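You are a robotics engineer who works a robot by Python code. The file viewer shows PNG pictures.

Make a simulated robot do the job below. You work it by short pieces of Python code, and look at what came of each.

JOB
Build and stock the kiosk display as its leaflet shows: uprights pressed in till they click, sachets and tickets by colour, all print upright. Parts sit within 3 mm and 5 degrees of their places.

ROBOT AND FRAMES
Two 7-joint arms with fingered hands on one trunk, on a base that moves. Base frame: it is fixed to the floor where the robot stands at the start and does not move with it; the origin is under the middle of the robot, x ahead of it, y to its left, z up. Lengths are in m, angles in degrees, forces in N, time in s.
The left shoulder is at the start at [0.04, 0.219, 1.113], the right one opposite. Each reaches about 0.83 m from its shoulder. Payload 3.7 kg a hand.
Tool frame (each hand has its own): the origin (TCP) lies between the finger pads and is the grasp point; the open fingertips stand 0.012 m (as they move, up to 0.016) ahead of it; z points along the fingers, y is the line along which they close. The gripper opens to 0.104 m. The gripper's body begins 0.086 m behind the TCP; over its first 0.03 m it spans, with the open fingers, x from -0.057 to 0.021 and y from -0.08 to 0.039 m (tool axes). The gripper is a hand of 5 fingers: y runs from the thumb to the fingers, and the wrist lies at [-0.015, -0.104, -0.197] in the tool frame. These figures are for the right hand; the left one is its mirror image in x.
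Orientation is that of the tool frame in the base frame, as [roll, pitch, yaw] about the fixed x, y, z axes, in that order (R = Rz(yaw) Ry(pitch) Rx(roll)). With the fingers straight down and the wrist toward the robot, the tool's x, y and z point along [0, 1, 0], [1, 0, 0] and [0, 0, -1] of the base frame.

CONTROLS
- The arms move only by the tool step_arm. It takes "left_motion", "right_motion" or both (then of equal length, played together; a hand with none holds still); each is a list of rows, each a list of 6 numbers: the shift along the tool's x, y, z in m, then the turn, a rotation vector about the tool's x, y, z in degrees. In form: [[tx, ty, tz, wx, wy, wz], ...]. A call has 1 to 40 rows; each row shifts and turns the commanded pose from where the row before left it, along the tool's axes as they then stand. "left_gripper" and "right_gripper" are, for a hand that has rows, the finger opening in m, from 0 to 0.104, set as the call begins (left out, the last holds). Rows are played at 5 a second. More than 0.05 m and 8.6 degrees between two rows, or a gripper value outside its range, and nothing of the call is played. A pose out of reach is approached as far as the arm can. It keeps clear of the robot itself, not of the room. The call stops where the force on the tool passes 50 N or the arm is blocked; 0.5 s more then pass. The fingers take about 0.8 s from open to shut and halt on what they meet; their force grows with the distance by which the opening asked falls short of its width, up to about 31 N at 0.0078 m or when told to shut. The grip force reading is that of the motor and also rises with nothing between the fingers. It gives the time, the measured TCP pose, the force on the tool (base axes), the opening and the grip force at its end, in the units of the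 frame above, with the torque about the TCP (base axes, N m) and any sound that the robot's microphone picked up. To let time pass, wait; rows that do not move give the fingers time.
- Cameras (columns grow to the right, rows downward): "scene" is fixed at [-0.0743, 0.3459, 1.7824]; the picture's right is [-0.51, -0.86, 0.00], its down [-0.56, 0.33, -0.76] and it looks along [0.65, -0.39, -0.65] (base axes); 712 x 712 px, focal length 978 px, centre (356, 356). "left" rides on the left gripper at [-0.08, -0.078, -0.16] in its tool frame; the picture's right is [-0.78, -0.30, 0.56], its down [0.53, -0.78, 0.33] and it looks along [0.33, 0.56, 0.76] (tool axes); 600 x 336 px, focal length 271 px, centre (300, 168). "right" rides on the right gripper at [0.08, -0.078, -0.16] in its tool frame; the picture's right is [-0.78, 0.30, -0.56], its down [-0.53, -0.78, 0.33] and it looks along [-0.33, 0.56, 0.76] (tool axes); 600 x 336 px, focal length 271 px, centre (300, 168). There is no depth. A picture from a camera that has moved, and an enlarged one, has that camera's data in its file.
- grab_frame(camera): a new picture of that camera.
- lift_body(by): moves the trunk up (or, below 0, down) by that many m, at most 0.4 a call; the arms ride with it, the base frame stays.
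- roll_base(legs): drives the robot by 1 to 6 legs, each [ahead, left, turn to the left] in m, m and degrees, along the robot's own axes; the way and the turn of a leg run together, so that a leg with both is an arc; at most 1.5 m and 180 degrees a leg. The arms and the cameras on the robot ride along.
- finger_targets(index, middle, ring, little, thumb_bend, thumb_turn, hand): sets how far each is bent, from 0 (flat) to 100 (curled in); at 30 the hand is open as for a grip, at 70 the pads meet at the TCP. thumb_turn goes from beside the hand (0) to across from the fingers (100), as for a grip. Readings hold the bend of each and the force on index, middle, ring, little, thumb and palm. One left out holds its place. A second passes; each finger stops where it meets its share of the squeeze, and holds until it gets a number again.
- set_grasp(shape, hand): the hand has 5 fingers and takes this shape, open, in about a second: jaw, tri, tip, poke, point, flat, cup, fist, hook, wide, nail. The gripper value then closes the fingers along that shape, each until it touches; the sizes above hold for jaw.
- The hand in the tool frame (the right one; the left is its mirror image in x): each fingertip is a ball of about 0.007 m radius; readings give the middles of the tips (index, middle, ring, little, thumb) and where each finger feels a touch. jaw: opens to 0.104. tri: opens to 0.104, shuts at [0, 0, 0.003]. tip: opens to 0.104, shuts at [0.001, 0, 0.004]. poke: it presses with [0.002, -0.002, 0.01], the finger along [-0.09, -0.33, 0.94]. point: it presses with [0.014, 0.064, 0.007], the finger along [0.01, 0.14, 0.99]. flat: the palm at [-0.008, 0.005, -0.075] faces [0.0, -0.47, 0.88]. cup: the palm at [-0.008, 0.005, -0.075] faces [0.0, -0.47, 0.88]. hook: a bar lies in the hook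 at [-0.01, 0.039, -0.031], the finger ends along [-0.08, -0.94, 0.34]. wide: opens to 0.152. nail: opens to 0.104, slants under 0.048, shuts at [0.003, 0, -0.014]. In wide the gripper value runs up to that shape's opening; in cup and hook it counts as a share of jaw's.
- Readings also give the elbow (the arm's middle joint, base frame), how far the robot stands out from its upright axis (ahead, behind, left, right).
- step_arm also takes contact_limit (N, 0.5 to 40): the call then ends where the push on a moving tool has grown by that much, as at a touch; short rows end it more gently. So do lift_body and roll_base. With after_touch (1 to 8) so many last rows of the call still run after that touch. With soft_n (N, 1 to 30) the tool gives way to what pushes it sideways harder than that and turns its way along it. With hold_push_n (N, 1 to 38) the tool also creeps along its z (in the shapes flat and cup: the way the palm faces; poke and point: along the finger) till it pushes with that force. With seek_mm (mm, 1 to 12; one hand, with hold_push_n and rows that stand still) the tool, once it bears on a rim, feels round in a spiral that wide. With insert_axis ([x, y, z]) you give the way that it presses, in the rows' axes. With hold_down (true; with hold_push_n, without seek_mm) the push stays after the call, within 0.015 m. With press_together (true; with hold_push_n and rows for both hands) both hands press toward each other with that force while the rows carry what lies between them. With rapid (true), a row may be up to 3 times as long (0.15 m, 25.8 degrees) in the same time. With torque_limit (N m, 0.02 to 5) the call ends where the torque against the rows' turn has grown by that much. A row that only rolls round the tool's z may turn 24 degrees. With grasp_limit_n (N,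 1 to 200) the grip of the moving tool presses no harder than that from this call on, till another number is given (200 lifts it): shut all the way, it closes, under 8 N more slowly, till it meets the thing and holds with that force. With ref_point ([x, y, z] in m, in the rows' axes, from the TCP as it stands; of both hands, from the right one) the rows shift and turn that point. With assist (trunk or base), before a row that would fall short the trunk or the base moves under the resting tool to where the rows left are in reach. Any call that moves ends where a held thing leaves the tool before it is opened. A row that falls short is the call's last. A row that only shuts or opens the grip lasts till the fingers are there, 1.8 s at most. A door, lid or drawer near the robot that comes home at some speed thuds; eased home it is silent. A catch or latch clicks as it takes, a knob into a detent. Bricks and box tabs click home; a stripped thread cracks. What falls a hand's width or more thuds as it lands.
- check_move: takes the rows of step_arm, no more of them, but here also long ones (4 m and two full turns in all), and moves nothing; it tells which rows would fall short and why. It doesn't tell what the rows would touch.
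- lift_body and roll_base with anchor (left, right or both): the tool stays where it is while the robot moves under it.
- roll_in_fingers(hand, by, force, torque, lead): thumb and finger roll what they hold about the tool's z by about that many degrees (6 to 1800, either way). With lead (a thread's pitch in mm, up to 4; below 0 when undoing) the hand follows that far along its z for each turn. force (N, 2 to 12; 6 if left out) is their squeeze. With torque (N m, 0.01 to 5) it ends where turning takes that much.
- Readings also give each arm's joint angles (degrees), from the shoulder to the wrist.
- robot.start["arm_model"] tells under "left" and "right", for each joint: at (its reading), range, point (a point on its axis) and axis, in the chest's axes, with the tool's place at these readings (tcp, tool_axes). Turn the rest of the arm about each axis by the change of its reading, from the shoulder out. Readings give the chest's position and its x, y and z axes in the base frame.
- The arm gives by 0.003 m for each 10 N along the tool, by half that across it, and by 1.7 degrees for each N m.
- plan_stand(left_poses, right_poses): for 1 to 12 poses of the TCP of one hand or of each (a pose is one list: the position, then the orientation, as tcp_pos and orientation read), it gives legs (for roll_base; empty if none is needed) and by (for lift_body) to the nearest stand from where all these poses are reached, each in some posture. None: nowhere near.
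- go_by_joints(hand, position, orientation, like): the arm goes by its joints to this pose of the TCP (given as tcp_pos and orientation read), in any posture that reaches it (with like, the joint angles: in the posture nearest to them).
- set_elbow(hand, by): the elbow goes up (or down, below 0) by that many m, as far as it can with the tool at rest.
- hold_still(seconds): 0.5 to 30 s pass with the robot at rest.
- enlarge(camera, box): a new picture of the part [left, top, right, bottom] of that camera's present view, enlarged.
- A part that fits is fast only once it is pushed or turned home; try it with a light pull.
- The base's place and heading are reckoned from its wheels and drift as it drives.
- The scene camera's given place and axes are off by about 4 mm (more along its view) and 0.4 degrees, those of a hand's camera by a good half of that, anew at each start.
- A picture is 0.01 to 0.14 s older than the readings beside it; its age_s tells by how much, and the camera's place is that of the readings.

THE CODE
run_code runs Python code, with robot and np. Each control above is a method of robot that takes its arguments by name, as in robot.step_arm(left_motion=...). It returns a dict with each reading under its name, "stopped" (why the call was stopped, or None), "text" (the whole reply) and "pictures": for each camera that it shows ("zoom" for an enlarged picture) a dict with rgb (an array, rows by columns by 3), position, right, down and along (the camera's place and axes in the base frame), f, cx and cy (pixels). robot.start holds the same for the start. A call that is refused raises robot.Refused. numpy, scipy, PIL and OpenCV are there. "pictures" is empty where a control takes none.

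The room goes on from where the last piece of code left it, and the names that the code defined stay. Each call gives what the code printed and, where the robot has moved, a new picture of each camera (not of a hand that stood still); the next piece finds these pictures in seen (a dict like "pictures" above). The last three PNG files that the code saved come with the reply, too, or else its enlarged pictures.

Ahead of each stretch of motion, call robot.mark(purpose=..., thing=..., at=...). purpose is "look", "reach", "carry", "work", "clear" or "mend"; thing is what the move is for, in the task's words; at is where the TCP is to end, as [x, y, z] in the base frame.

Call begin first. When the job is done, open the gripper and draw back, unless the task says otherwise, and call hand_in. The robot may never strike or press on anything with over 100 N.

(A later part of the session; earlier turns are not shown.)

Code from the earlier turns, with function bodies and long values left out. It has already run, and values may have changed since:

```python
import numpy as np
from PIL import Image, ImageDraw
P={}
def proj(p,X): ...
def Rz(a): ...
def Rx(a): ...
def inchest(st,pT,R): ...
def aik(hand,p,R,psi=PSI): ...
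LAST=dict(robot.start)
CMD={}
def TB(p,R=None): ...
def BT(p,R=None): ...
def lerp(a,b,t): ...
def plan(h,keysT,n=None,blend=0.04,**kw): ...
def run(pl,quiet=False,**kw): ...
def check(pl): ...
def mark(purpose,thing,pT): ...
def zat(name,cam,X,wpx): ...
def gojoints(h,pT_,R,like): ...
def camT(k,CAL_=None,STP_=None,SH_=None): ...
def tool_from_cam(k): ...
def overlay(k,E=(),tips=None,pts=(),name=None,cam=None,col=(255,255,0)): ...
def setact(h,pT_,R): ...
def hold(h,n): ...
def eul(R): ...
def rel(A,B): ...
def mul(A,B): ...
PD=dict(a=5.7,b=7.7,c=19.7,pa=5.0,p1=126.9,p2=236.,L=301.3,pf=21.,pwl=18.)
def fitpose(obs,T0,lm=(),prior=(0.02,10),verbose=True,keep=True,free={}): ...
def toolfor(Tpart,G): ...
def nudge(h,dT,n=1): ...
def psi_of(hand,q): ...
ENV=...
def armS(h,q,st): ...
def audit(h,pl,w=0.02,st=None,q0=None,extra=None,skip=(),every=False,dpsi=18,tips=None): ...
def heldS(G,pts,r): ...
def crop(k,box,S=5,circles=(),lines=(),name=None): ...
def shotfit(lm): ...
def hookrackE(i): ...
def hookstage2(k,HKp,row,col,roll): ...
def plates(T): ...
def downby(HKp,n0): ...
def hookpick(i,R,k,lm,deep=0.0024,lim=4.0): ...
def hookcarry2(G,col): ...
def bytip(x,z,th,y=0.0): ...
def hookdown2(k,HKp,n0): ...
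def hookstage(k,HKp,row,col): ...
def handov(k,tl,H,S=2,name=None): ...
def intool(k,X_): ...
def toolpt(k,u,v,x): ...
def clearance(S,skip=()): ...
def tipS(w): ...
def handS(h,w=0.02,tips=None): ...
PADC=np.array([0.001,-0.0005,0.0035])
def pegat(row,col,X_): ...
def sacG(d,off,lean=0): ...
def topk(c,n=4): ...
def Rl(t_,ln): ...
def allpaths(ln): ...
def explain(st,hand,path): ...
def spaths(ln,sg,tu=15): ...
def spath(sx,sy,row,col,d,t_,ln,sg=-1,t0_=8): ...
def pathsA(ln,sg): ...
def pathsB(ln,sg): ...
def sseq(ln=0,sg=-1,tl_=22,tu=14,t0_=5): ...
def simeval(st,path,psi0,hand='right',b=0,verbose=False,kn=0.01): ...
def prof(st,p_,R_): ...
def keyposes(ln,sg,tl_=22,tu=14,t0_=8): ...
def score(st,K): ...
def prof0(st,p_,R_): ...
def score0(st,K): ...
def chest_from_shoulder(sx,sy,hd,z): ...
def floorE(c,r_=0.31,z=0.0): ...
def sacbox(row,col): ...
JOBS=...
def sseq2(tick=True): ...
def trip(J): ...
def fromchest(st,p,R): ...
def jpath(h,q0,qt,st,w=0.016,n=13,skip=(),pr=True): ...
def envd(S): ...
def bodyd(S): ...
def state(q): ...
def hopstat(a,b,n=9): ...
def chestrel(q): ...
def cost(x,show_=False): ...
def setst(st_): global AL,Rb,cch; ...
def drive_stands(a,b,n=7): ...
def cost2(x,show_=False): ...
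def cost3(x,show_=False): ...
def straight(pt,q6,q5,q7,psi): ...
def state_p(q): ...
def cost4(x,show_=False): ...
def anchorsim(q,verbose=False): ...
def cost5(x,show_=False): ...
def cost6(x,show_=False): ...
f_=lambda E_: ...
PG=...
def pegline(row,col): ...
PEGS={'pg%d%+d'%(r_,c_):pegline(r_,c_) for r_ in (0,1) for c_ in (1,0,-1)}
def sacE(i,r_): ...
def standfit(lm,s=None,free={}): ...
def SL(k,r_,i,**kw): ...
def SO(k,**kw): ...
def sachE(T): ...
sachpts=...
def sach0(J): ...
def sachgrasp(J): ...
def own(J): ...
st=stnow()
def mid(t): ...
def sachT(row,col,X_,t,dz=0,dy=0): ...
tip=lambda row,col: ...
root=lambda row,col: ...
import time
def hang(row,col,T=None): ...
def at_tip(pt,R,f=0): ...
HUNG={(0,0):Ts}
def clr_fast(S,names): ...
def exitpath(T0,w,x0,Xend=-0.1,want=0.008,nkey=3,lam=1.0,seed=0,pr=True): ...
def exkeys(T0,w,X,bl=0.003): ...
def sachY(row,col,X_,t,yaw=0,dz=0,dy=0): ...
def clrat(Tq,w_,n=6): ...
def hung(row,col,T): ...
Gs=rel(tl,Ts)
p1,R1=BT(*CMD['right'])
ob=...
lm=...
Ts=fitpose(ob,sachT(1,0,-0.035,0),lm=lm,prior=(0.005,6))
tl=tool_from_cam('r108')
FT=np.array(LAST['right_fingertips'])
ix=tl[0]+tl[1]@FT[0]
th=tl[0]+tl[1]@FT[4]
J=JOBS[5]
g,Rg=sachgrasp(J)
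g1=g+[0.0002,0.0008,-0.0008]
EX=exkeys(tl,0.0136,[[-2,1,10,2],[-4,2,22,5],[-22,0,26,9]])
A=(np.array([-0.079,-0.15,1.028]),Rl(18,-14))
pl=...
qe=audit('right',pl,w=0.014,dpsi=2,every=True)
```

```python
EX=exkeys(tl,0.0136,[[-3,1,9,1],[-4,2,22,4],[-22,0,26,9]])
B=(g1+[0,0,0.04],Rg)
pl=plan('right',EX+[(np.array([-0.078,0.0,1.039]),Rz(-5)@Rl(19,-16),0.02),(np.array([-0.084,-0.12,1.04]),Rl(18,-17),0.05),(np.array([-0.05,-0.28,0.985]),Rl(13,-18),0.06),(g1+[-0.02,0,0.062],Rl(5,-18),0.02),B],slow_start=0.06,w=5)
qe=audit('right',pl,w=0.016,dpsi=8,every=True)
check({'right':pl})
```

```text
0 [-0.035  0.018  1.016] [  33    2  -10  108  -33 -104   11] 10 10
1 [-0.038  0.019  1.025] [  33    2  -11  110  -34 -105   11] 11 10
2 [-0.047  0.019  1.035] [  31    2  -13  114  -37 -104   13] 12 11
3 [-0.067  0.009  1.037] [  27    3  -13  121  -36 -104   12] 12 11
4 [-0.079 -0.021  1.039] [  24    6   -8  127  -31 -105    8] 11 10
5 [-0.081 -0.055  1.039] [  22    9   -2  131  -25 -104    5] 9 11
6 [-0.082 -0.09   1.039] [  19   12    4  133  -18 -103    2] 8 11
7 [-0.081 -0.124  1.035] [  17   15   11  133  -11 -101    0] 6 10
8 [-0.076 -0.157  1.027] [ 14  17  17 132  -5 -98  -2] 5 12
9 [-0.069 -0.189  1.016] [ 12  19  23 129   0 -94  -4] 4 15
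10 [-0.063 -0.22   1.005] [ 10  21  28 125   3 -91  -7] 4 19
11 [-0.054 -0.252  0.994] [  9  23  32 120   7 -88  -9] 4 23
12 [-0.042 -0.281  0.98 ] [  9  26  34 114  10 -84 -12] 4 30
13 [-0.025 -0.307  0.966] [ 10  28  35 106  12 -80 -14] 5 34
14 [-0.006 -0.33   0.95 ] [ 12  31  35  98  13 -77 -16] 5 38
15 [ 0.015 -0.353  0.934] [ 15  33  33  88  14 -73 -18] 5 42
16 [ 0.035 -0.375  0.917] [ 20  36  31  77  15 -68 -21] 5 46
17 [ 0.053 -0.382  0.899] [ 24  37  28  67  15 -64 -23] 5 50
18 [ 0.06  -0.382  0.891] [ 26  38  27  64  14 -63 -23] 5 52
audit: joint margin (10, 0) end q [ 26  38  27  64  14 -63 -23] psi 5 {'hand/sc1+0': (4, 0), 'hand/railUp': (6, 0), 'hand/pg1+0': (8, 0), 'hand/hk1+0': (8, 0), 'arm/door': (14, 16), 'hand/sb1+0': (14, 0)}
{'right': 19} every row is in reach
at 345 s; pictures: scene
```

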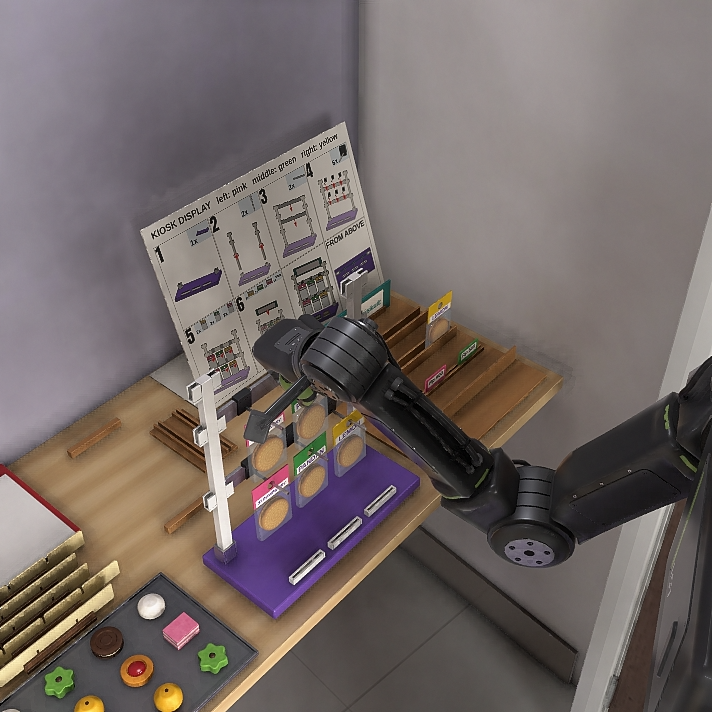

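```python
A=(np.array([-0.079,-0.15,1.028]),Rl(18,-14))
pl=plan('right',EX+[(np.array([-0.078,0.0,1.039]),Rz(-5)@Rl(19,-16),0.02),(np.array([-0.082,-0.09,1.04]),Rl(19,-15),0.04),A],slow_start=0.06,w=5)
mark('clear','green sachet',A[0])
r=run({'right':pl}); q0=np.array(LAST['right_joint angles']); print(psi_of('right',q0))
B=(g1+[-0.045,0.012,0.058],Rl(7,-17)); qB=aik('right',*inchest(st,*B),np.radians([-8]))[0][0,0]; wc=jpath('right',q0,qB,st,pr=False); print(wc)
if wc[0]>=18:
    mark('reach','yellow sachet',g1)
    gojoints('right',*B,qB); print(psi_of('right',LAST['right_joint angles']))
    zat('r109','right',sach0(J)[0],130); overlay('r109',sachE(sach0(J)))
    zat('s109','scene',pegat(1,0,-0.035)+[0,0.03,-0.02],150); overlay('s109',sachE(HUNG[(1,1)])+sachE(HUNG[(1,0)]))
    pl=plan('right',[(g1+[0,0,0.04],Rg,0.012),(g1,Rg)],slow_end=0.055); print(len(pl))
    audit('right',pl,w=0.016,dpsi=3,every=True)
```

```text
t 348.4 stopped: None
right T [ -79.  -148.6 1029.8] err [0.  1.4 1.8] [-0.1   0.02 -0.03] F [0.8 0.9 0.9] w 0.0136 g 0.0 ff [0.1, 0.0, 0.0, 0.0, 0.0, 0.0]
   q [13.7, 18.6, 17.7, 134.0, -2.4, -98.3, 0.8] elbow [-0.392 -0.168  0.939]
6.277164563689259
(22, 'upRp2')
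t 350.7 stopped: None
right T [  15.4 -369.6  908.4] err [ 0.   0.2 -1.1] [-0.03  0.11  0.16] F [ 0.4 -0.3 -0.2] w 0.0136 g 0.1 ff [0.1, 0.1, 0.0, 0.0, 0.0, 0.1]
   q [19.7, 28.2, 41.5, 84.4, 12.0, -71.0, -29.3] elbow [-0.357 -0.213  0.973]
-6.277773500828961
6
0 [ 0.027 -0.373  0.905] [ 22  29  39  79  10 -69 -29] -6 46
1 [ 0.052 -0.379  0.895] [ 27  31  36  68   8 -65 -29] -6 49
2 [ 0.06  -0.382  0.876] [ 29  32  34  62   8 -61 -29] -6 53
3 [ 0.06  -0.382  0.861] [ 28  31  35  61   8 -59 -30] -6 55
4 [ 0.06  -0.382  0.854] [ 28  31  35  60   8 -58 -30] -6 55
5 [ 0.06  -0.382  0.851] [ 28  31  35  59   8 -57 -30] -6 55
audit: joint margin (46, 0) end q [ 28  31  35  59   8 -57 -30] psi -6 {'hand/c12': (5, 3), 'hand/b12': (12, 5), 'hand/slot1': (43, 5), 'hand/slot2': (54, 5), 'arm/door': (56, 0), 'hand/tk2': (56, 5)}
at 351 s; pictures: scene, right, ov_r109.png, ov_s109.png
```

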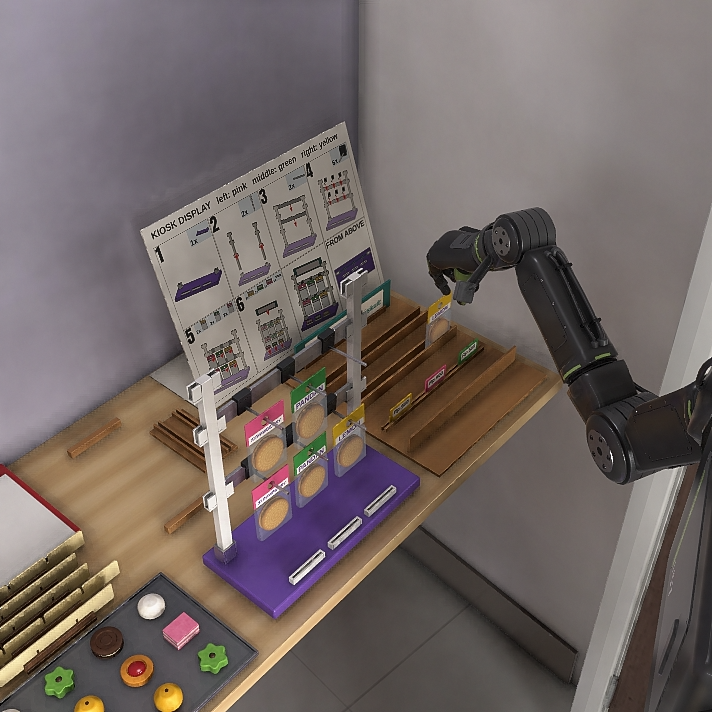

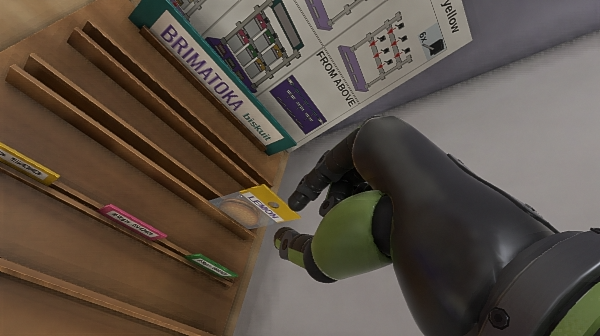

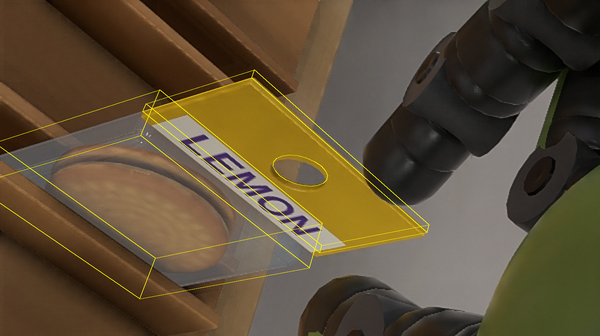

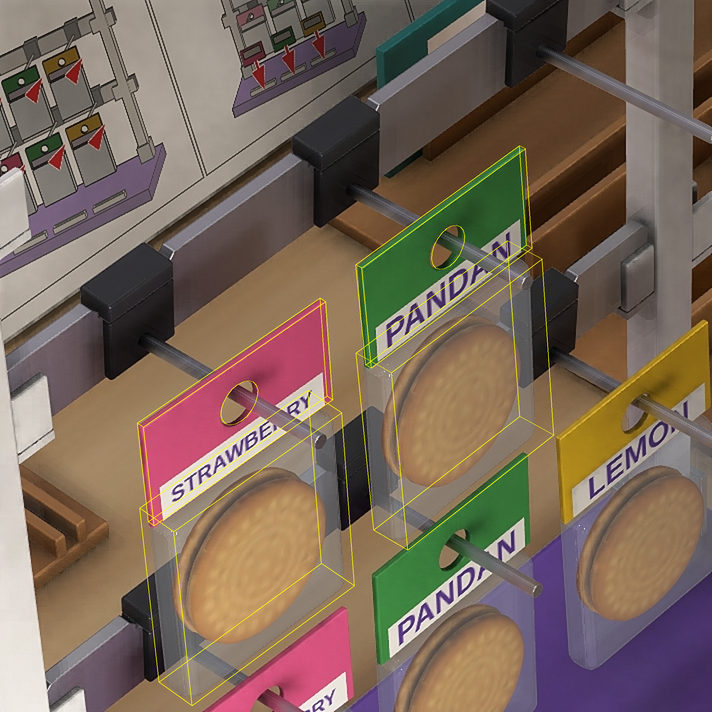

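```python
zat('r109t1','right',[0.001,-0.315,0.79],100); zat('r109t2','right',[0.001,-0.4,0.79],100); zat('r109h','right',[0.1856,-0.315,0.80],330)
g1=g+[-0.0005,0.0008,-0.0008]
pl=plan('right',[(g1+[0,0,0.04],Rg,0.012),(g1,Rg)],slow_end=0.055)
mark('reach','yellow sachet',g1)
r=run({'right':pl},quiet=True,right_gripper=0.017)
r=run({'right':hold('right',5)},right_gripper=0.0,grasp_limit_n=4)
zat('r110','right',sach0(J)[0]+[0,0.01,-0.01],130); zat('s110','scene',sach0(J)[0]+[0,0,-0.02],100)
Image.fromarray(P['r110']['rgb']).save('a.png'); Image.fromarray(P['s110']['rgb']).save('b.png')
```

```text
t 353.9 stopped: None
right T [  60.  -382.4  851.6] err [ 0.3 -0.6  0.1] [-0.12  0.05  0.22] F [-0.1 -0.3  0.9] w 0.0 g 4.1 ff [5.8, 0.0, 0.0, 0.0, 5.4, 0.1]
   q [27.9, 31.8, 35.1, 61.2, 9.0, -58.4, -30.2] elbow [-0.32  -0.216  0.997]
right_touch [[0.0015, -0.0017, 0.0042], None, None, None, [-0.0002, -0.004, 0.0031]]
at 354 s; pictures: scene, right, a.png, b.png
```

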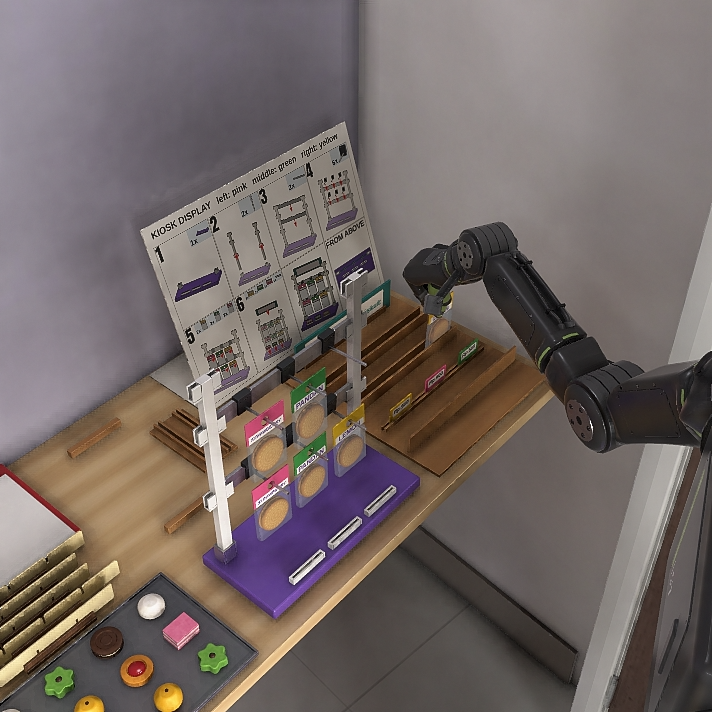

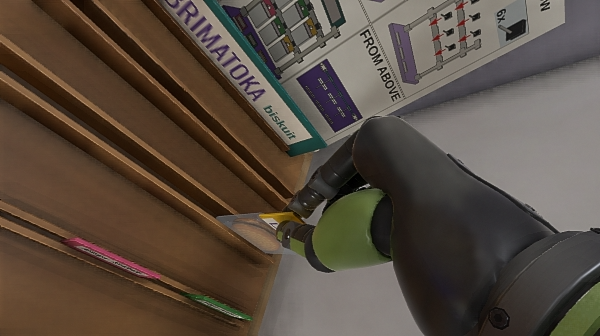

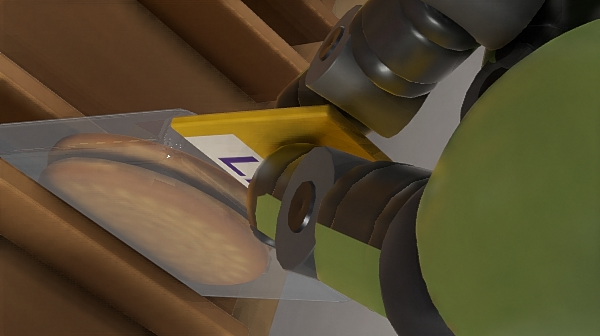

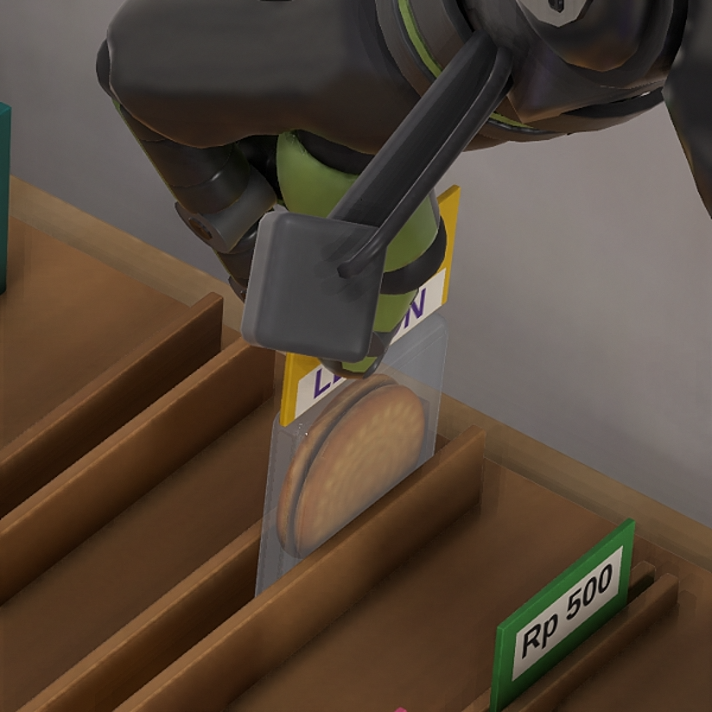

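```python
ob=SO('r110',TL=(326,113),BL=(171,124),lTL=(233,134),lBL=(183,138))+SO('s110',BL=(285,427),TR=(460,188),BR=(448,302),lBL=(295,420),lTR=(445,270),lTL=(297,381))
Ts=fitpose(ob,sach0(J),prior=(0.003,2.0))
tl=tool_from_cam('r110'); padc=Ts[1].T@(tl[0]+tl[1]@PADC-Ts[0]); print(tl[0]*1000,'pad in card',padc*1000)
for k in own(J): ENV.pop(k,None)
Gn=(Gs[0]+Gs[1]@(np.array([0,0.0172,-0.0006])-np.array([0,padc[1],padc[2]])),Gs[1]); HSs=heldS(Gn,sachpts,0.001)
p0,R0=BT(*CMD['right'])
Tp=toolfor(sachT(1,-1,-0.080,8),Gn); print(Tp[0],eul(Tp[1]))
Rm=Rz(-3)@Rl(14,-18)
keys=[(p0+[0,0,0.058],R0,0.014),([0.02,-0.32,0.955],lerp((p0,R0),(p0,Rm),0.45)[1],0.05),([-0.06,-0.215,1.0],Rm,0.05),([-0.102,-0.125,1.015],Tp[1],0.04),([-0.102,Tp[0][1]-0.002,1.018],Tp[1],0.015),Tp]
pl=plan('right',keys,slow_end=0.05,slow_start=0.08); print(len(pl))
audit('right',pl,w=0.002,extra=HSs,dpsi=3,every=True,skip=('slot1','rack','table'))
check({'right':pl})
for t_ in (8,5):
    Tq=toolfor(sachY(1,-1,-0.035,t_,0,dz=-0.003),Gn); print(t_,eul(Tq[1]))
    for w_ in (0.002,0.014): print('    ',w_,clrat(Tq,w_))
```

```text
fit p [  57.7 -400.3  848.3] eul [ 0.05 -1.33 -0.32] rms 0.9 sd [0.92 1.31 1.22] [0.35 0.48 0.33] {}
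[  59.9949 -383.0784  852.0762] pad in card [ 1.912  17.0733  0.0812]
[-0.0779 -0.0535  1.0185] [165.88  18.2   79.05]
18
0 [ 0.06  -0.382  0.855] [ 28  31  34  60   8 -58 -29] -6 55
1 [ 0.06  -0.382  0.865] [ 28  32  34  61   8 -60 -29] -6 55
2 [ 0.06  -0.382  0.88 ] [ 29  32  34  63   8 -62 -29] -6 52
3 [ 0.059 -0.381  0.901] [ 29  33  34  66   8 -66 -29] -6 49
4 [ 0.048 -0.364  0.922] [ 27  31  34  75   7 -70 -26] -5 44
5 [ 0.032 -0.338  0.941] [ 24  27  35  86   6 -75 -23] -5 39
6 [ 0.013 -0.312  0.957] [ 21  24  35  96   4 -79 -21] -5 35
7 [-0.007 -0.285  0.97 ] [ 19  21  34 104   2 -83 -18] -5 32
8 [-0.027 -0.258  0.982] [ 17  18  32 113   0 -86 -16] -5 28
9 [-0.047 -0.23   0.992] [ 16  15  30 120  -3 -90 -14] -5 24
10 [-0.065 -0.2    1.001] [ 15  12  26 126  -8 -93 -11] -4 18
11 [-0.082 -0.169  1.008] [ 16   9  20 130 -15 -97  -9] -3 14
12 [-0.095 -0.136  1.013] [  16    6   13  132  -22 -101   -6] -2 11
13 [-0.102 -0.101  1.016] [  18    3    6  132  -29 -103   -4] -1 11
14 [-0.102 -0.068  1.017] [  19    1    0  131  -34 -104   -1] 1 10
15 [-0.09  -0.055  1.018] [  21    0    0  127  -36 -103    0] 1 11
16 [-0.081 -0.054  1.018] [  23    0    0  125  -35 -103    0] 1 12
17 [-0.078 -0.054  1.019] [  23    0    0  125  -35 -102    0] 1 12
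audit: joint margin (10, 14) end q [  23    0    0  125  -35 -102    0] psi 1 {'hand/pg1-1': (7, 17), 'held/pg1-1': (11, 17), 'held/sb1+0': (22, 17), 'hand/sc1+0': (26, 17), 'held/pg0-1': (32, 17), 'held/sc1+0': (33, 17)}
{'right': 18} every row is in reach
8 [165.88  18.2   79.05]
     0.002 {'pg1-1': 6, 'railUp': 7, 'hk1-1': 10, 'sc1+0': 12, 'sb1+0': 24, 'hk1+0': 27}
     0.014 {'railUp': 4, 'pg1-1': 6, 'hk1-1': 6, 'sc1+0': 15, 'sb1+0': 23, 'hk1+0': 27}
5 [168.99  18.74  80.04]
     0.002 {'railUp': 6, 'pg1-1': 6, 'hk1-1': 10, 'sc1+0': 11, 'sb1+0': 24, 'upRp2': 25}
     0.014 {'railUp': 2, 'hk1-1': 6, 'pg1-1': 6, 'sc1+0': 14, 'sb1+0': 23, 'upRp2': 25}
at 354 s; pictures: scene
```

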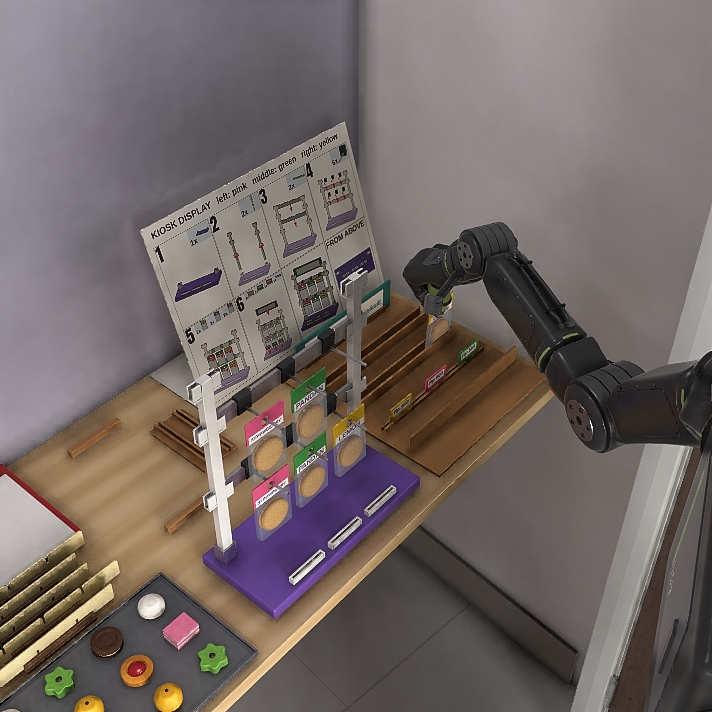

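```python
mark('carry','yellow sachet',toolfor(sachT(1,-1,-0.035,5),Gn)[0])
r=run({'right':pl}); print(psi_of('right',LAST['right_joint angles']))
zat('r111','right',pegat(1,-1,-0.06),240); zat('r111b','right',np.array([-0.08,-0.06,0.995]),100); zat('s111','scene',pegat(1,-1,-0.07)+[0,0,-0.03],130);  zat('l111','left',pegat(1,-1,-0.06),80)
for k,n in (('r111','a'),('r111b','b'),('s111','c')): Image.fromarray(P[k]['rgb']).save(n+'.png')
```

```text
t 358.7 stopped: None
right T [ -77.4  -54.7 1018.8] err [ 0.5 -1.2  0.3] [-0.1   0.04 -0.2 ] F [-0.3 -0.1 -0.3] w 0.0 g 3.9 ff [5.0, 0.1, 0.0, 0.0, 5.0, 0.1]
   q [23.8, 6.2, -3.3, 125.7, -31.5, -106.4, 4.6] elbow [-0.368 -0.078  0.943]
right_touch [[0.0008, -0.0022, 0.0031], None, None, None, [0.0007, -0.0044, 0.003]]
7.018575628847911
at 359 s; pictures: scene, right, a.png, b.png, c.png
```

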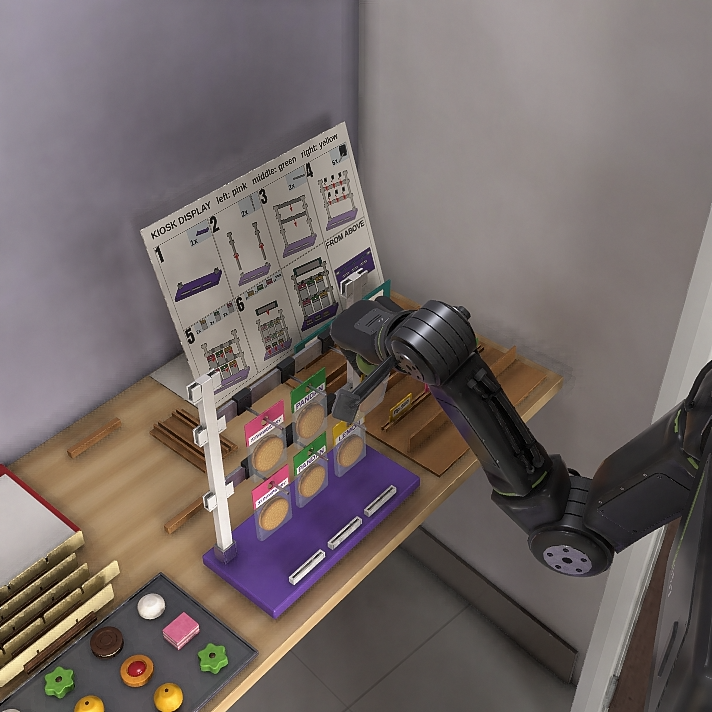

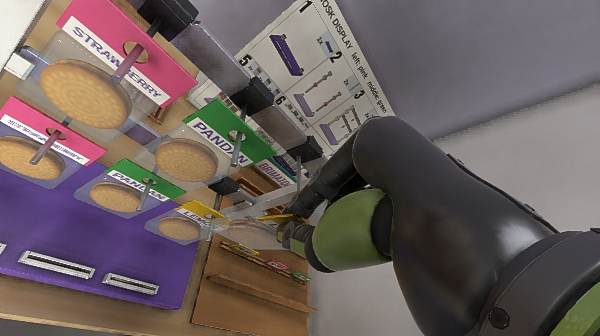

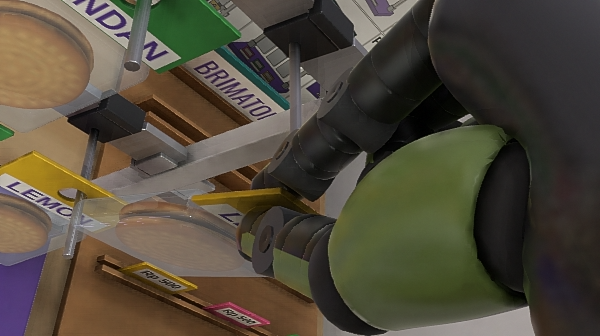

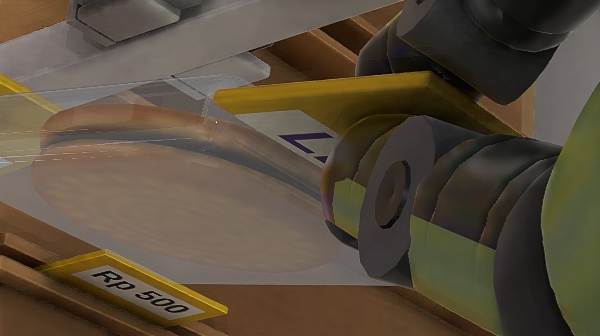

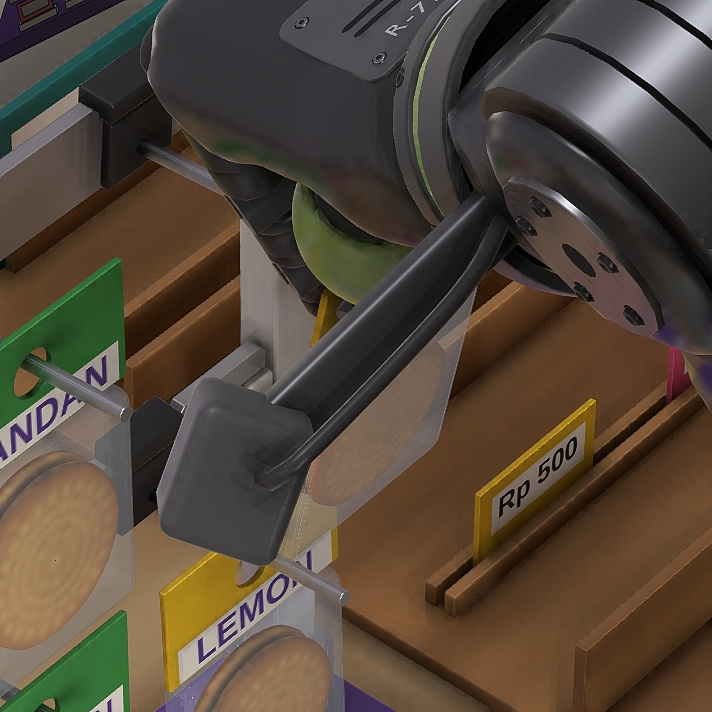

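```python
PD.update(u1=10.,u2=18.,u3=0.,u4=15.,u5=0.)
ob=SO('r111b',TL=(430,80),BL=(214,98),lTL=(298,109),lBL=(233,115))+[('r111b','-1,u1,cu',515,133),('r111b','-1,u2,-lu',337,135),('s111','-1,cw,u5',323,318)]
lm=[('r111',tip(1,0),132,66),('r111',root(1,-1),294,46),('r111',tip(0,-1),68,257),('r111',root(0,-1),95,134),('s111',tip(1,0),125,415),('s111',tip(0,-1),345,599),('s111',root(1,-1),141,150)]
tl0=tool_from_cam('r111'); T0=mul(tl0,Gn); print(T0[0]*1000,eul(T0[1]))
Ts=fitpose(ob,T0,lm=lm,prior=(0.0015,2.5),free=dict(u1=30,u2=30,u5=30))
print('hole - peg line',(Ts[0]-pegat(1,-1,Ts[0][0]))*1000)
tl=tool_from_cam('r111b'); Gy=rel(tl,Ts); print(Gy[0]*1000,Gs[0]*1000,Ts[1].T@(tl[0]+tl[1]@PADC-Ts[0])*1000)
for k in ('r111b','s111'): overlay(k,sachE(Ts)+[pegline(1,-1)])
Image.fromarray(P['l111']['rgb']).save('c.png')
```

```text
[ -80.7117  -72.8306 1015.5444] [-0.02 -7.98 -0.16]
fit p [ -79.9  -72.3 1016.2] eul [ 0.49 -9.09  0.76] rms 5.6 sd [0.8  0.88 0.93] [0.57 0.44 0.78] {'u1': 13.5, 'u2': 19.2, 'u5': 4.8}
    ('r111b', '-1,cw,-cd', 214, 98) [0.4 6. ]
    ('r111b', '-1,u1,cu', 515, 133) [-19.4  -8.5]
    ('r111b', '-1,u2,-lu', 337, 135) [-3.7 -7.5]
    ('s111', '-1,cw,u5', 323, 318) [  0.8 -15.4]
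    ('s111', [-65.0, 1.2, 1014.8], 125, 415) [ 0.1 -6.6]
hole - peg line [-0.     -2.7644  0.6136]
[-14.0608  -0.9099   7.8013] [-14.755   -0.8546   7.216 ] [ 2.4503 15.434  -1.1337]
at 359 s; pictures: ov_r111b.png, ov_s111.png, c.png
```

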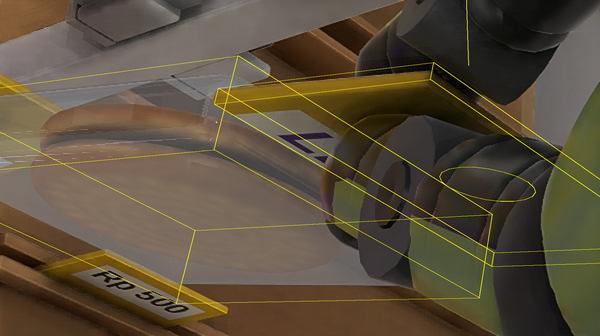

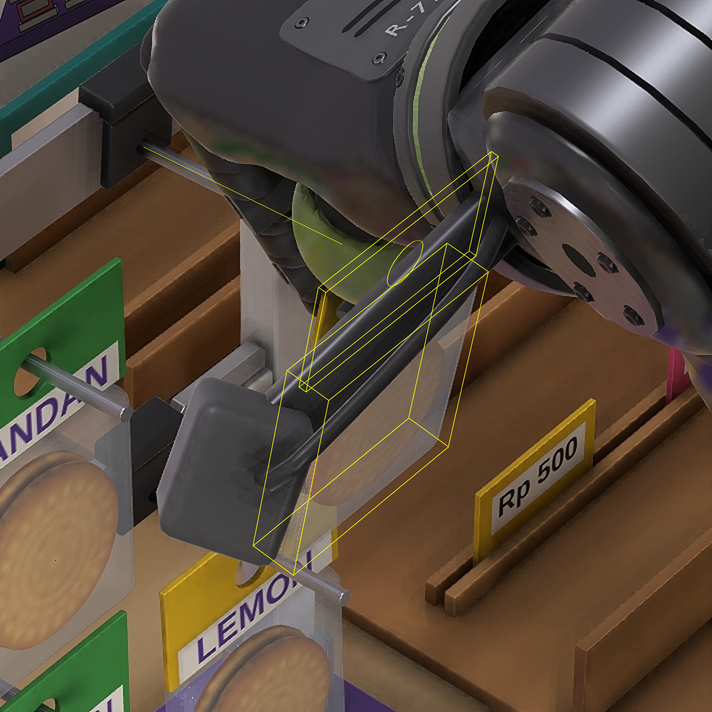

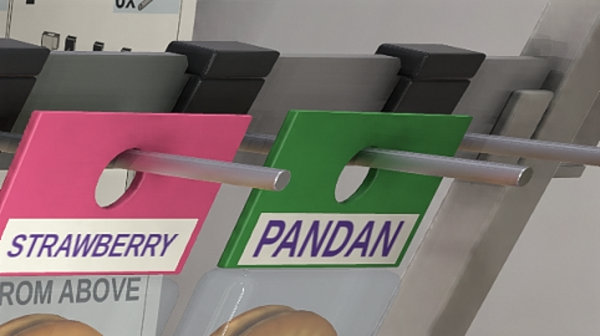

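```python
shotfit([('l111',tip(1,1),283,180),('l111',tip(1,0),525,176)])
crop('l111',(300,60,600,260),3,lines=[pegline(1,1),pegline(1,0),pegline(1,-1)])
crop('s111',(0,100,360,460),2,lines=[pegline(1,1),pegline(1,0),pegline(1,-1)])
crop('r111',(100,0,400,168),3,lines=[pegline(1,0),pegline(1,-1)])
for k,u,v in (('s89',461,27),('s82',444,28),('s84',443,29)):
    print(k,proj(camT(k),pegline(1,-1)[1])-[u,v])
for k,u,v in (('s89',224,206),('s82',187,229)):
    print(k,'tip10',proj(camT(k),pegline(1,0)[1])-[u,v])
```

```text
shotfit rms 3.4 {'left': ([-0.2, 0.6, 0.0], [-0.02, 0.15, -0.16])}
    ('l111', [-65.0, 73.0, 1012.7000000000002], 283, 180) [-1.6  4.6]
    ('l111', [-65.0, 1.2, 1014.8], 525, 176) [ 1.6 -4.5]
s89 [-1.3395  0.1767]
s82 [ 235.1605 -178.8233]
s84 [ 236.1605 -179.8233]
s89 tip10 [ 0.5321 -0.9447]
s82 tip10 [ 257.0321 -201.9447]
at 359 s; pictures: c_l111.png, c_s111.png, c_r111.png
```

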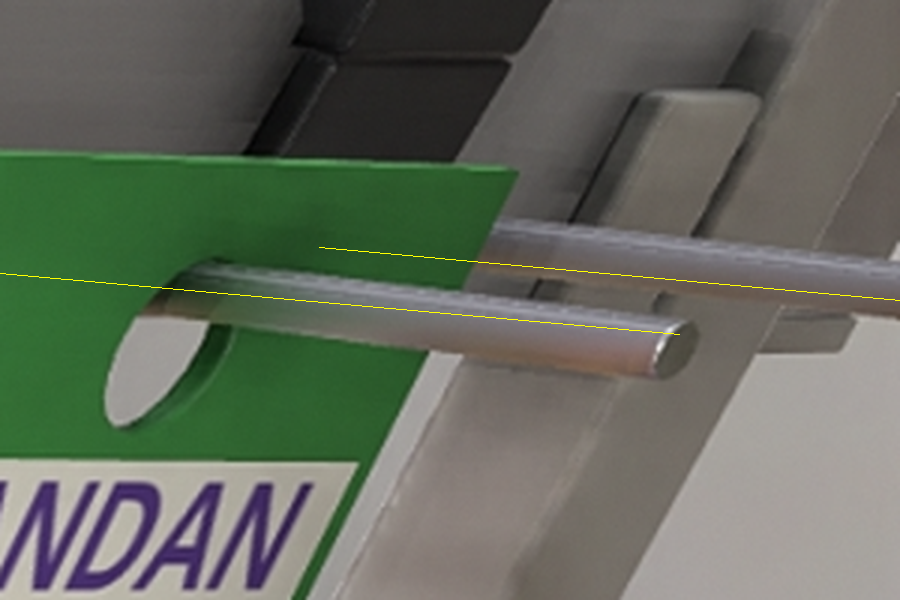

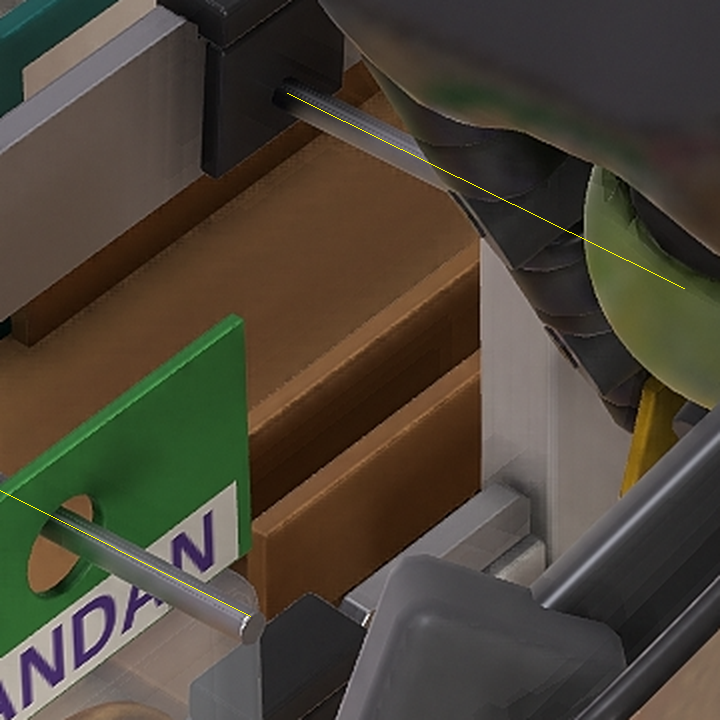

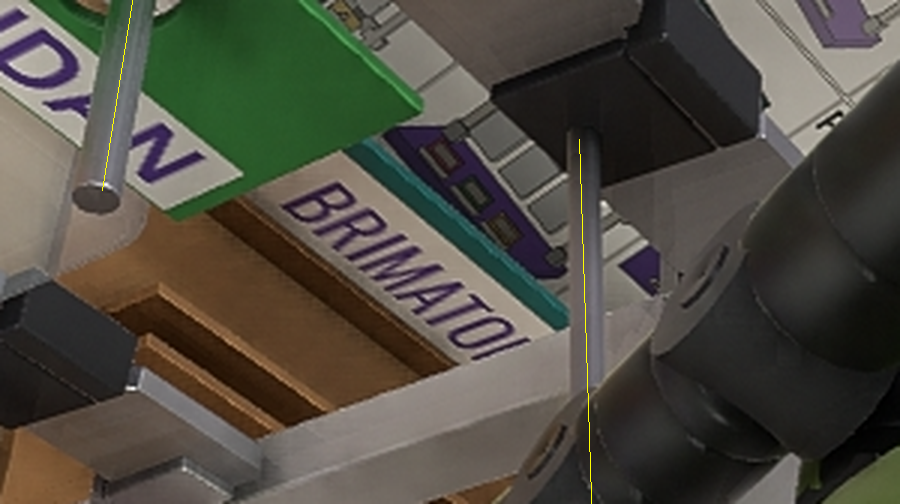

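```python
Gs=Gy; setact('right',*tl)
keys=[(*toolfor(sachY(1,-1,-0.074,8.5,0.7,dz=-0.0002),Gs),0.002),(*toolfor(sachY(1,-1,-0.060,7.5,0.7,dz=-0.0002),Gs),0.004),(*toolfor(sachY(1,-1,-0.041,6,0.7,dz=-0.0008),Gs),0.004),toolfor(sachY(1,-1,-0.0338,6,0.7,dz=-0.0036),Gs)]
pl=plan('right',keys,v=0.008,w=2.5); print(len(pl))
audit('right',pl,w=0.002,dpsi=4,extra=heldS(Gs,sachpts,0.0),skip=(),every=True); print(clrat(keys[-1],0.013))
if check({'right':pl}):
    mark('carry','yellow sachet',keys[-1][0])
    r=run({'right':pl},contact_limit=3.5)
    zat('r112','right',pegat(1,-1,-0.035)+[0,0.01,-0.01],140); zat('s112','scene',pegat(1,-1,-0.035)+[0,0,-0.03],130);  zat('l112','left',pegat(1,-1,-0.035),80)
```

```text
8
0 [-0.075 -0.055  1.019] [  23    6   -2  124  -31 -106    4] 7 9
1 [-0.069 -0.054  1.017] [  24    6   -2  122  -31 -105    4] 7 9
2 [-0.061 -0.054  1.017] [  25    6   -2  120  -30 -105    4] 7 10
3 [-0.054 -0.054  1.016] [  26    6   -2  119  -30 -104    4] 6 10
4 [-0.047 -0.055  1.015] [  27    6   -1  117  -29 -104    4] 6 11
5 [-0.039 -0.055  1.013] [  28    6   -1  115  -29 -103    4] 6 11
6 [-0.034 -0.055  1.011] [  29    6   -1  113  -28 -102    4] 6 12
7 [-0.032 -0.055  1.01 ] [  29    6    0  113  -28 -102    4] 6 13
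audit: joint margin (9, 0) end q [  29    6    0  113  -28 -102    4] psi 6 {'held/pg1-1': (3, 2), 'hand/railUp': (5, 7), 'hand/pg1-1': (5, 0), 'hand/hk1-1': (8, 7), 'held/sc1+0': (11, 5), 'hand/sc1+0': (11, 7)}
{'railUp': 1, 'hk1-1': 5, 'pg1-1': 6, 'sc1+0': 13, 'sb1+0': 23, 'upRp2': 25}
{'right': 8} every row is in reach
t 361.2 stopped: None
right T [ -32.6  -52.8 1009.4] err [-1.1  2.2 -0.8] [-0.19 -0.08  0.16] F [0.5 0.  0.3] w 0.0 g 3.9 ff [5.0, 0.0, 0.0, 0.0, 5.0, 0.0]
   q [29.4, 6.4, -1.6, 113.7, -29.4, -102.8, 5.0] elbow [-0.338 -0.072  0.958]
right_touch [[0.0017, -0.0026, 0.0032], None, None, None, [0.0009, -0.004, 0.0027]]
at 361 s; pictures: scene, right, 986_zoom.png, 988_zoom.png, 990_zoom.png
```

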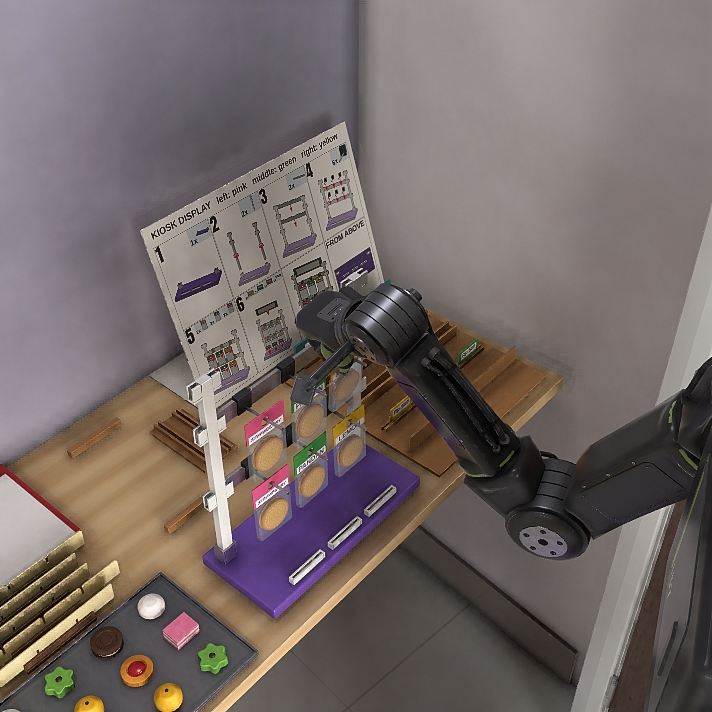

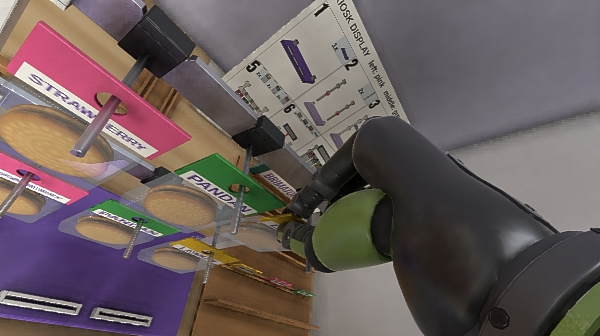

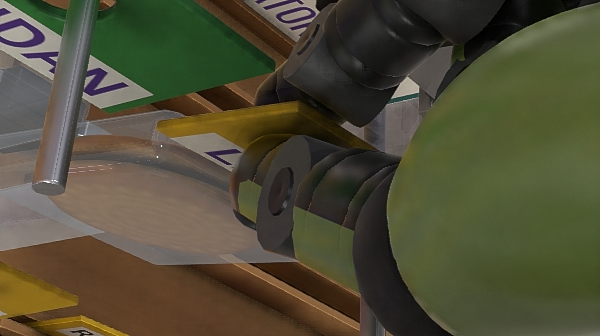

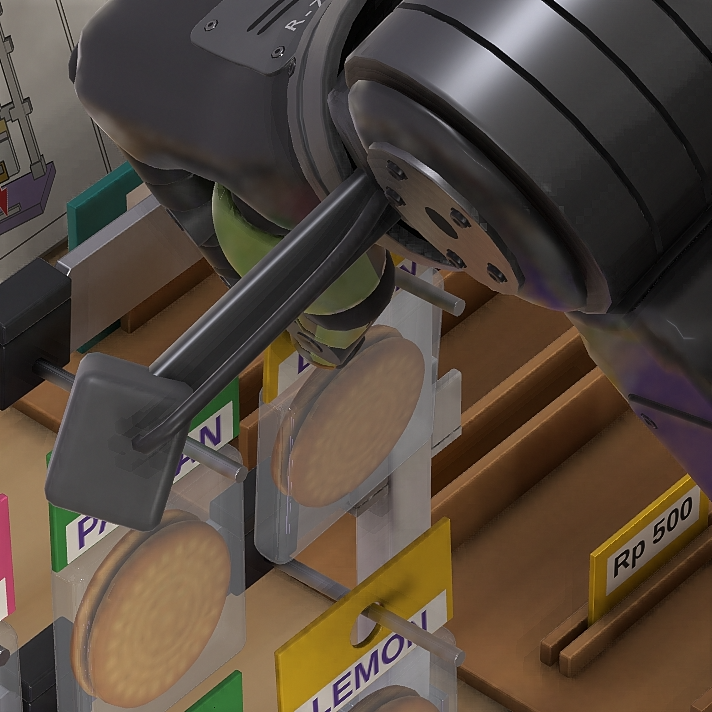

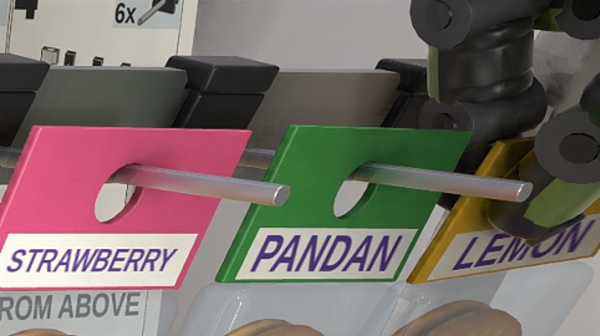

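```python
PG[(1,0)]=((-5,0.6,1008.2),(-65,0.6,1013.5)); PEGS['pg1+0']=tuple(np.array(v)/1000 for v in PG[(1,0)]); print(pegline(1,0))
PD.update(u1=10.,u2=18.,u3=-20.,u4=15.,u5=0.)
ob=SO('r112',TL=(298,107),BL=(155,125),lTL=(213,133),lBL=(167,138))+SO('l112',TL=(505,142),BL=(417,284),lTL=(457,235),lBL=(428,282))+[('l112','-1,u3,-cd',595,256)]+SO('s112',BL=(267,405),lBL=(278,395),lTL=(279,362),BR=(427,270))
lm=[('l112',tip(1,1),283,196),('l112',tip(1,0),526,192),('s112',tip(1,-1),459,307),('s112',tip(1,0),242,476),('s112',tip(0,-1),458,658),('r112',tip(1,0),48,188)]
Ts=fitpose(ob,sachT(1,-1,-0.035,5),lm=lm,prior=(0.005,8),free=dict(u3=30))
print('hole - peg line',(Ts[0]-pegat(1,-1,Ts[0][0]))*1000)
tl=tool_from_cam('r112'); setact('right',*tl); print(clrat(tl,0.012))
for k in ('l112','r112','s112'): overlay(k,sachE(Ts)+[pegline(1,-1)])
```

```text
(array([-0.005 ,  0.0006,  1.0082]), array([-0.065 ,  0.0006,  1.0135]))
fit p [ -33.6  -70.2 1006.2] eul [-2.18 -5.    3.35] rms 8.1 sd [0.36 0.37 0.34] [0.31 0.43 0.44] {'u3': -39.2}
    ('r112', '-1,cw,cu', 298, 107) [4.3 1. ]
    ('r112', '-1,cw,-cd', 155, 125) [-2.5  5.1]
    ('l112', '-1,u3,-cd', 595, 256) [47.2 -1.3]
    ('s112', '-1,-cw,-cd', 427, 270) [ 3.3 -9.5]
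    ('s112', [-65.0, 0.6, 1013.5000000000001], 242, 476) [ 0.1 -4.4]
hole - peg line [ 0.      0.5162 -4.7228]
{'railUp': 2, 'pg1-1': 7, 'hk1-1': 7, 'sc1+0': 13, 'sb1+0': 22, 'hk1+0': 24}
at 361 s; pictures: ov_l112.png, ov_r112.png, ov_s112.png
```

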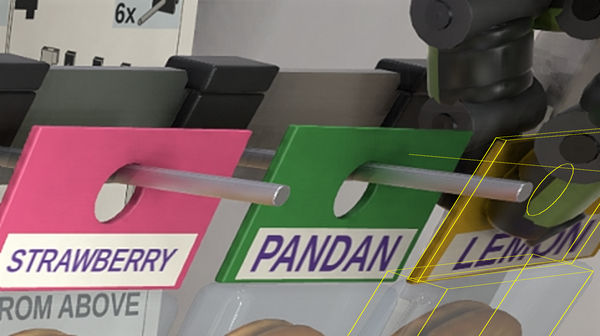

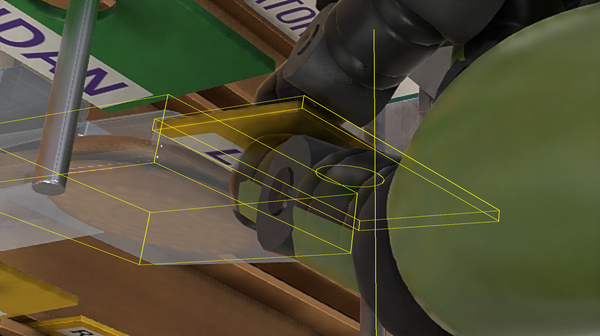

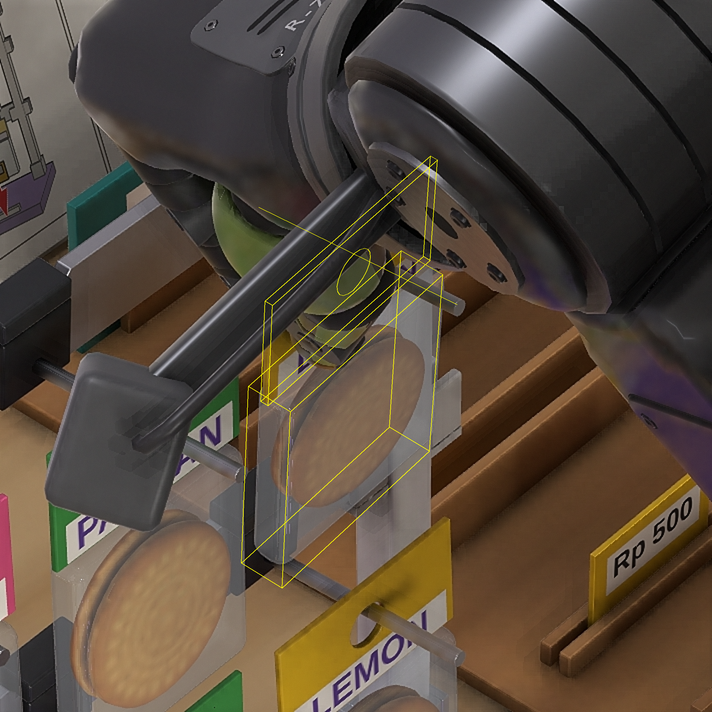

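```python
Gs=rel(tl,Ts)
Tq=toolfor((Ts[0]+[-0.0006,-0.0003,0.0003],Rz(-2.7)@Rx(1.5)@Ts[1]),Gs); print(Tq[0]*1000-tl[0]*1000,clrat(Tq,0.013))
r=run({'right':plan('right',[Tq],n=2)},quiet=True)
p1,R1=BT(*CMD['right'])
mark('clear','yellow sachet',p1+[-0.05,-0.02,0.03])
pl=[TB(p1,R1),TB(p1+[-0.0008,0,0],R1),TB(p1+[-0.0016,0.0005,0.001],R1),TB(p1+[-0.002,0.001,0.002],R1)]
r=run({'right':pl},right_gripper=0.012); time.sleep(1.5)
zat('s113','scene',pegat(1,-1,-0.035)+[0,0,-0.03],130);  zat('l113','left',pegat(1,-1,-0.035),80); zat('r113','right',pegat(1,-1,-0.035)+[0,0.01,-0.01],140)
```

```text
[ 0.1556 -0.4274  0.7214] {'railUp': 1, 'hk1-1': 5, 'pg1-1': 6, 'sc1+0': 13, 'sb1+0': 22, 'upRp2': 25}
t 364.1 stopped: None
right T [ -34.   -50.6 1013.6] err [0.8 2.8 1.8] [-0.12  0.07  0.24] F [ 0.1 -0.3  0. ] w 0.012 g 0.1 ff [0.0, 0.0, 0.0, 0.0, 0.0, 0.0]
   q [30.5, 5.5, -1.3, 113.2, -30.9, -104.4, 6.4] elbow [-0.334 -0.065  0.962]
at 364 s; pictures: scene, right, 995_zoom.png, 997_zoom.png, 999_zoom.png
```

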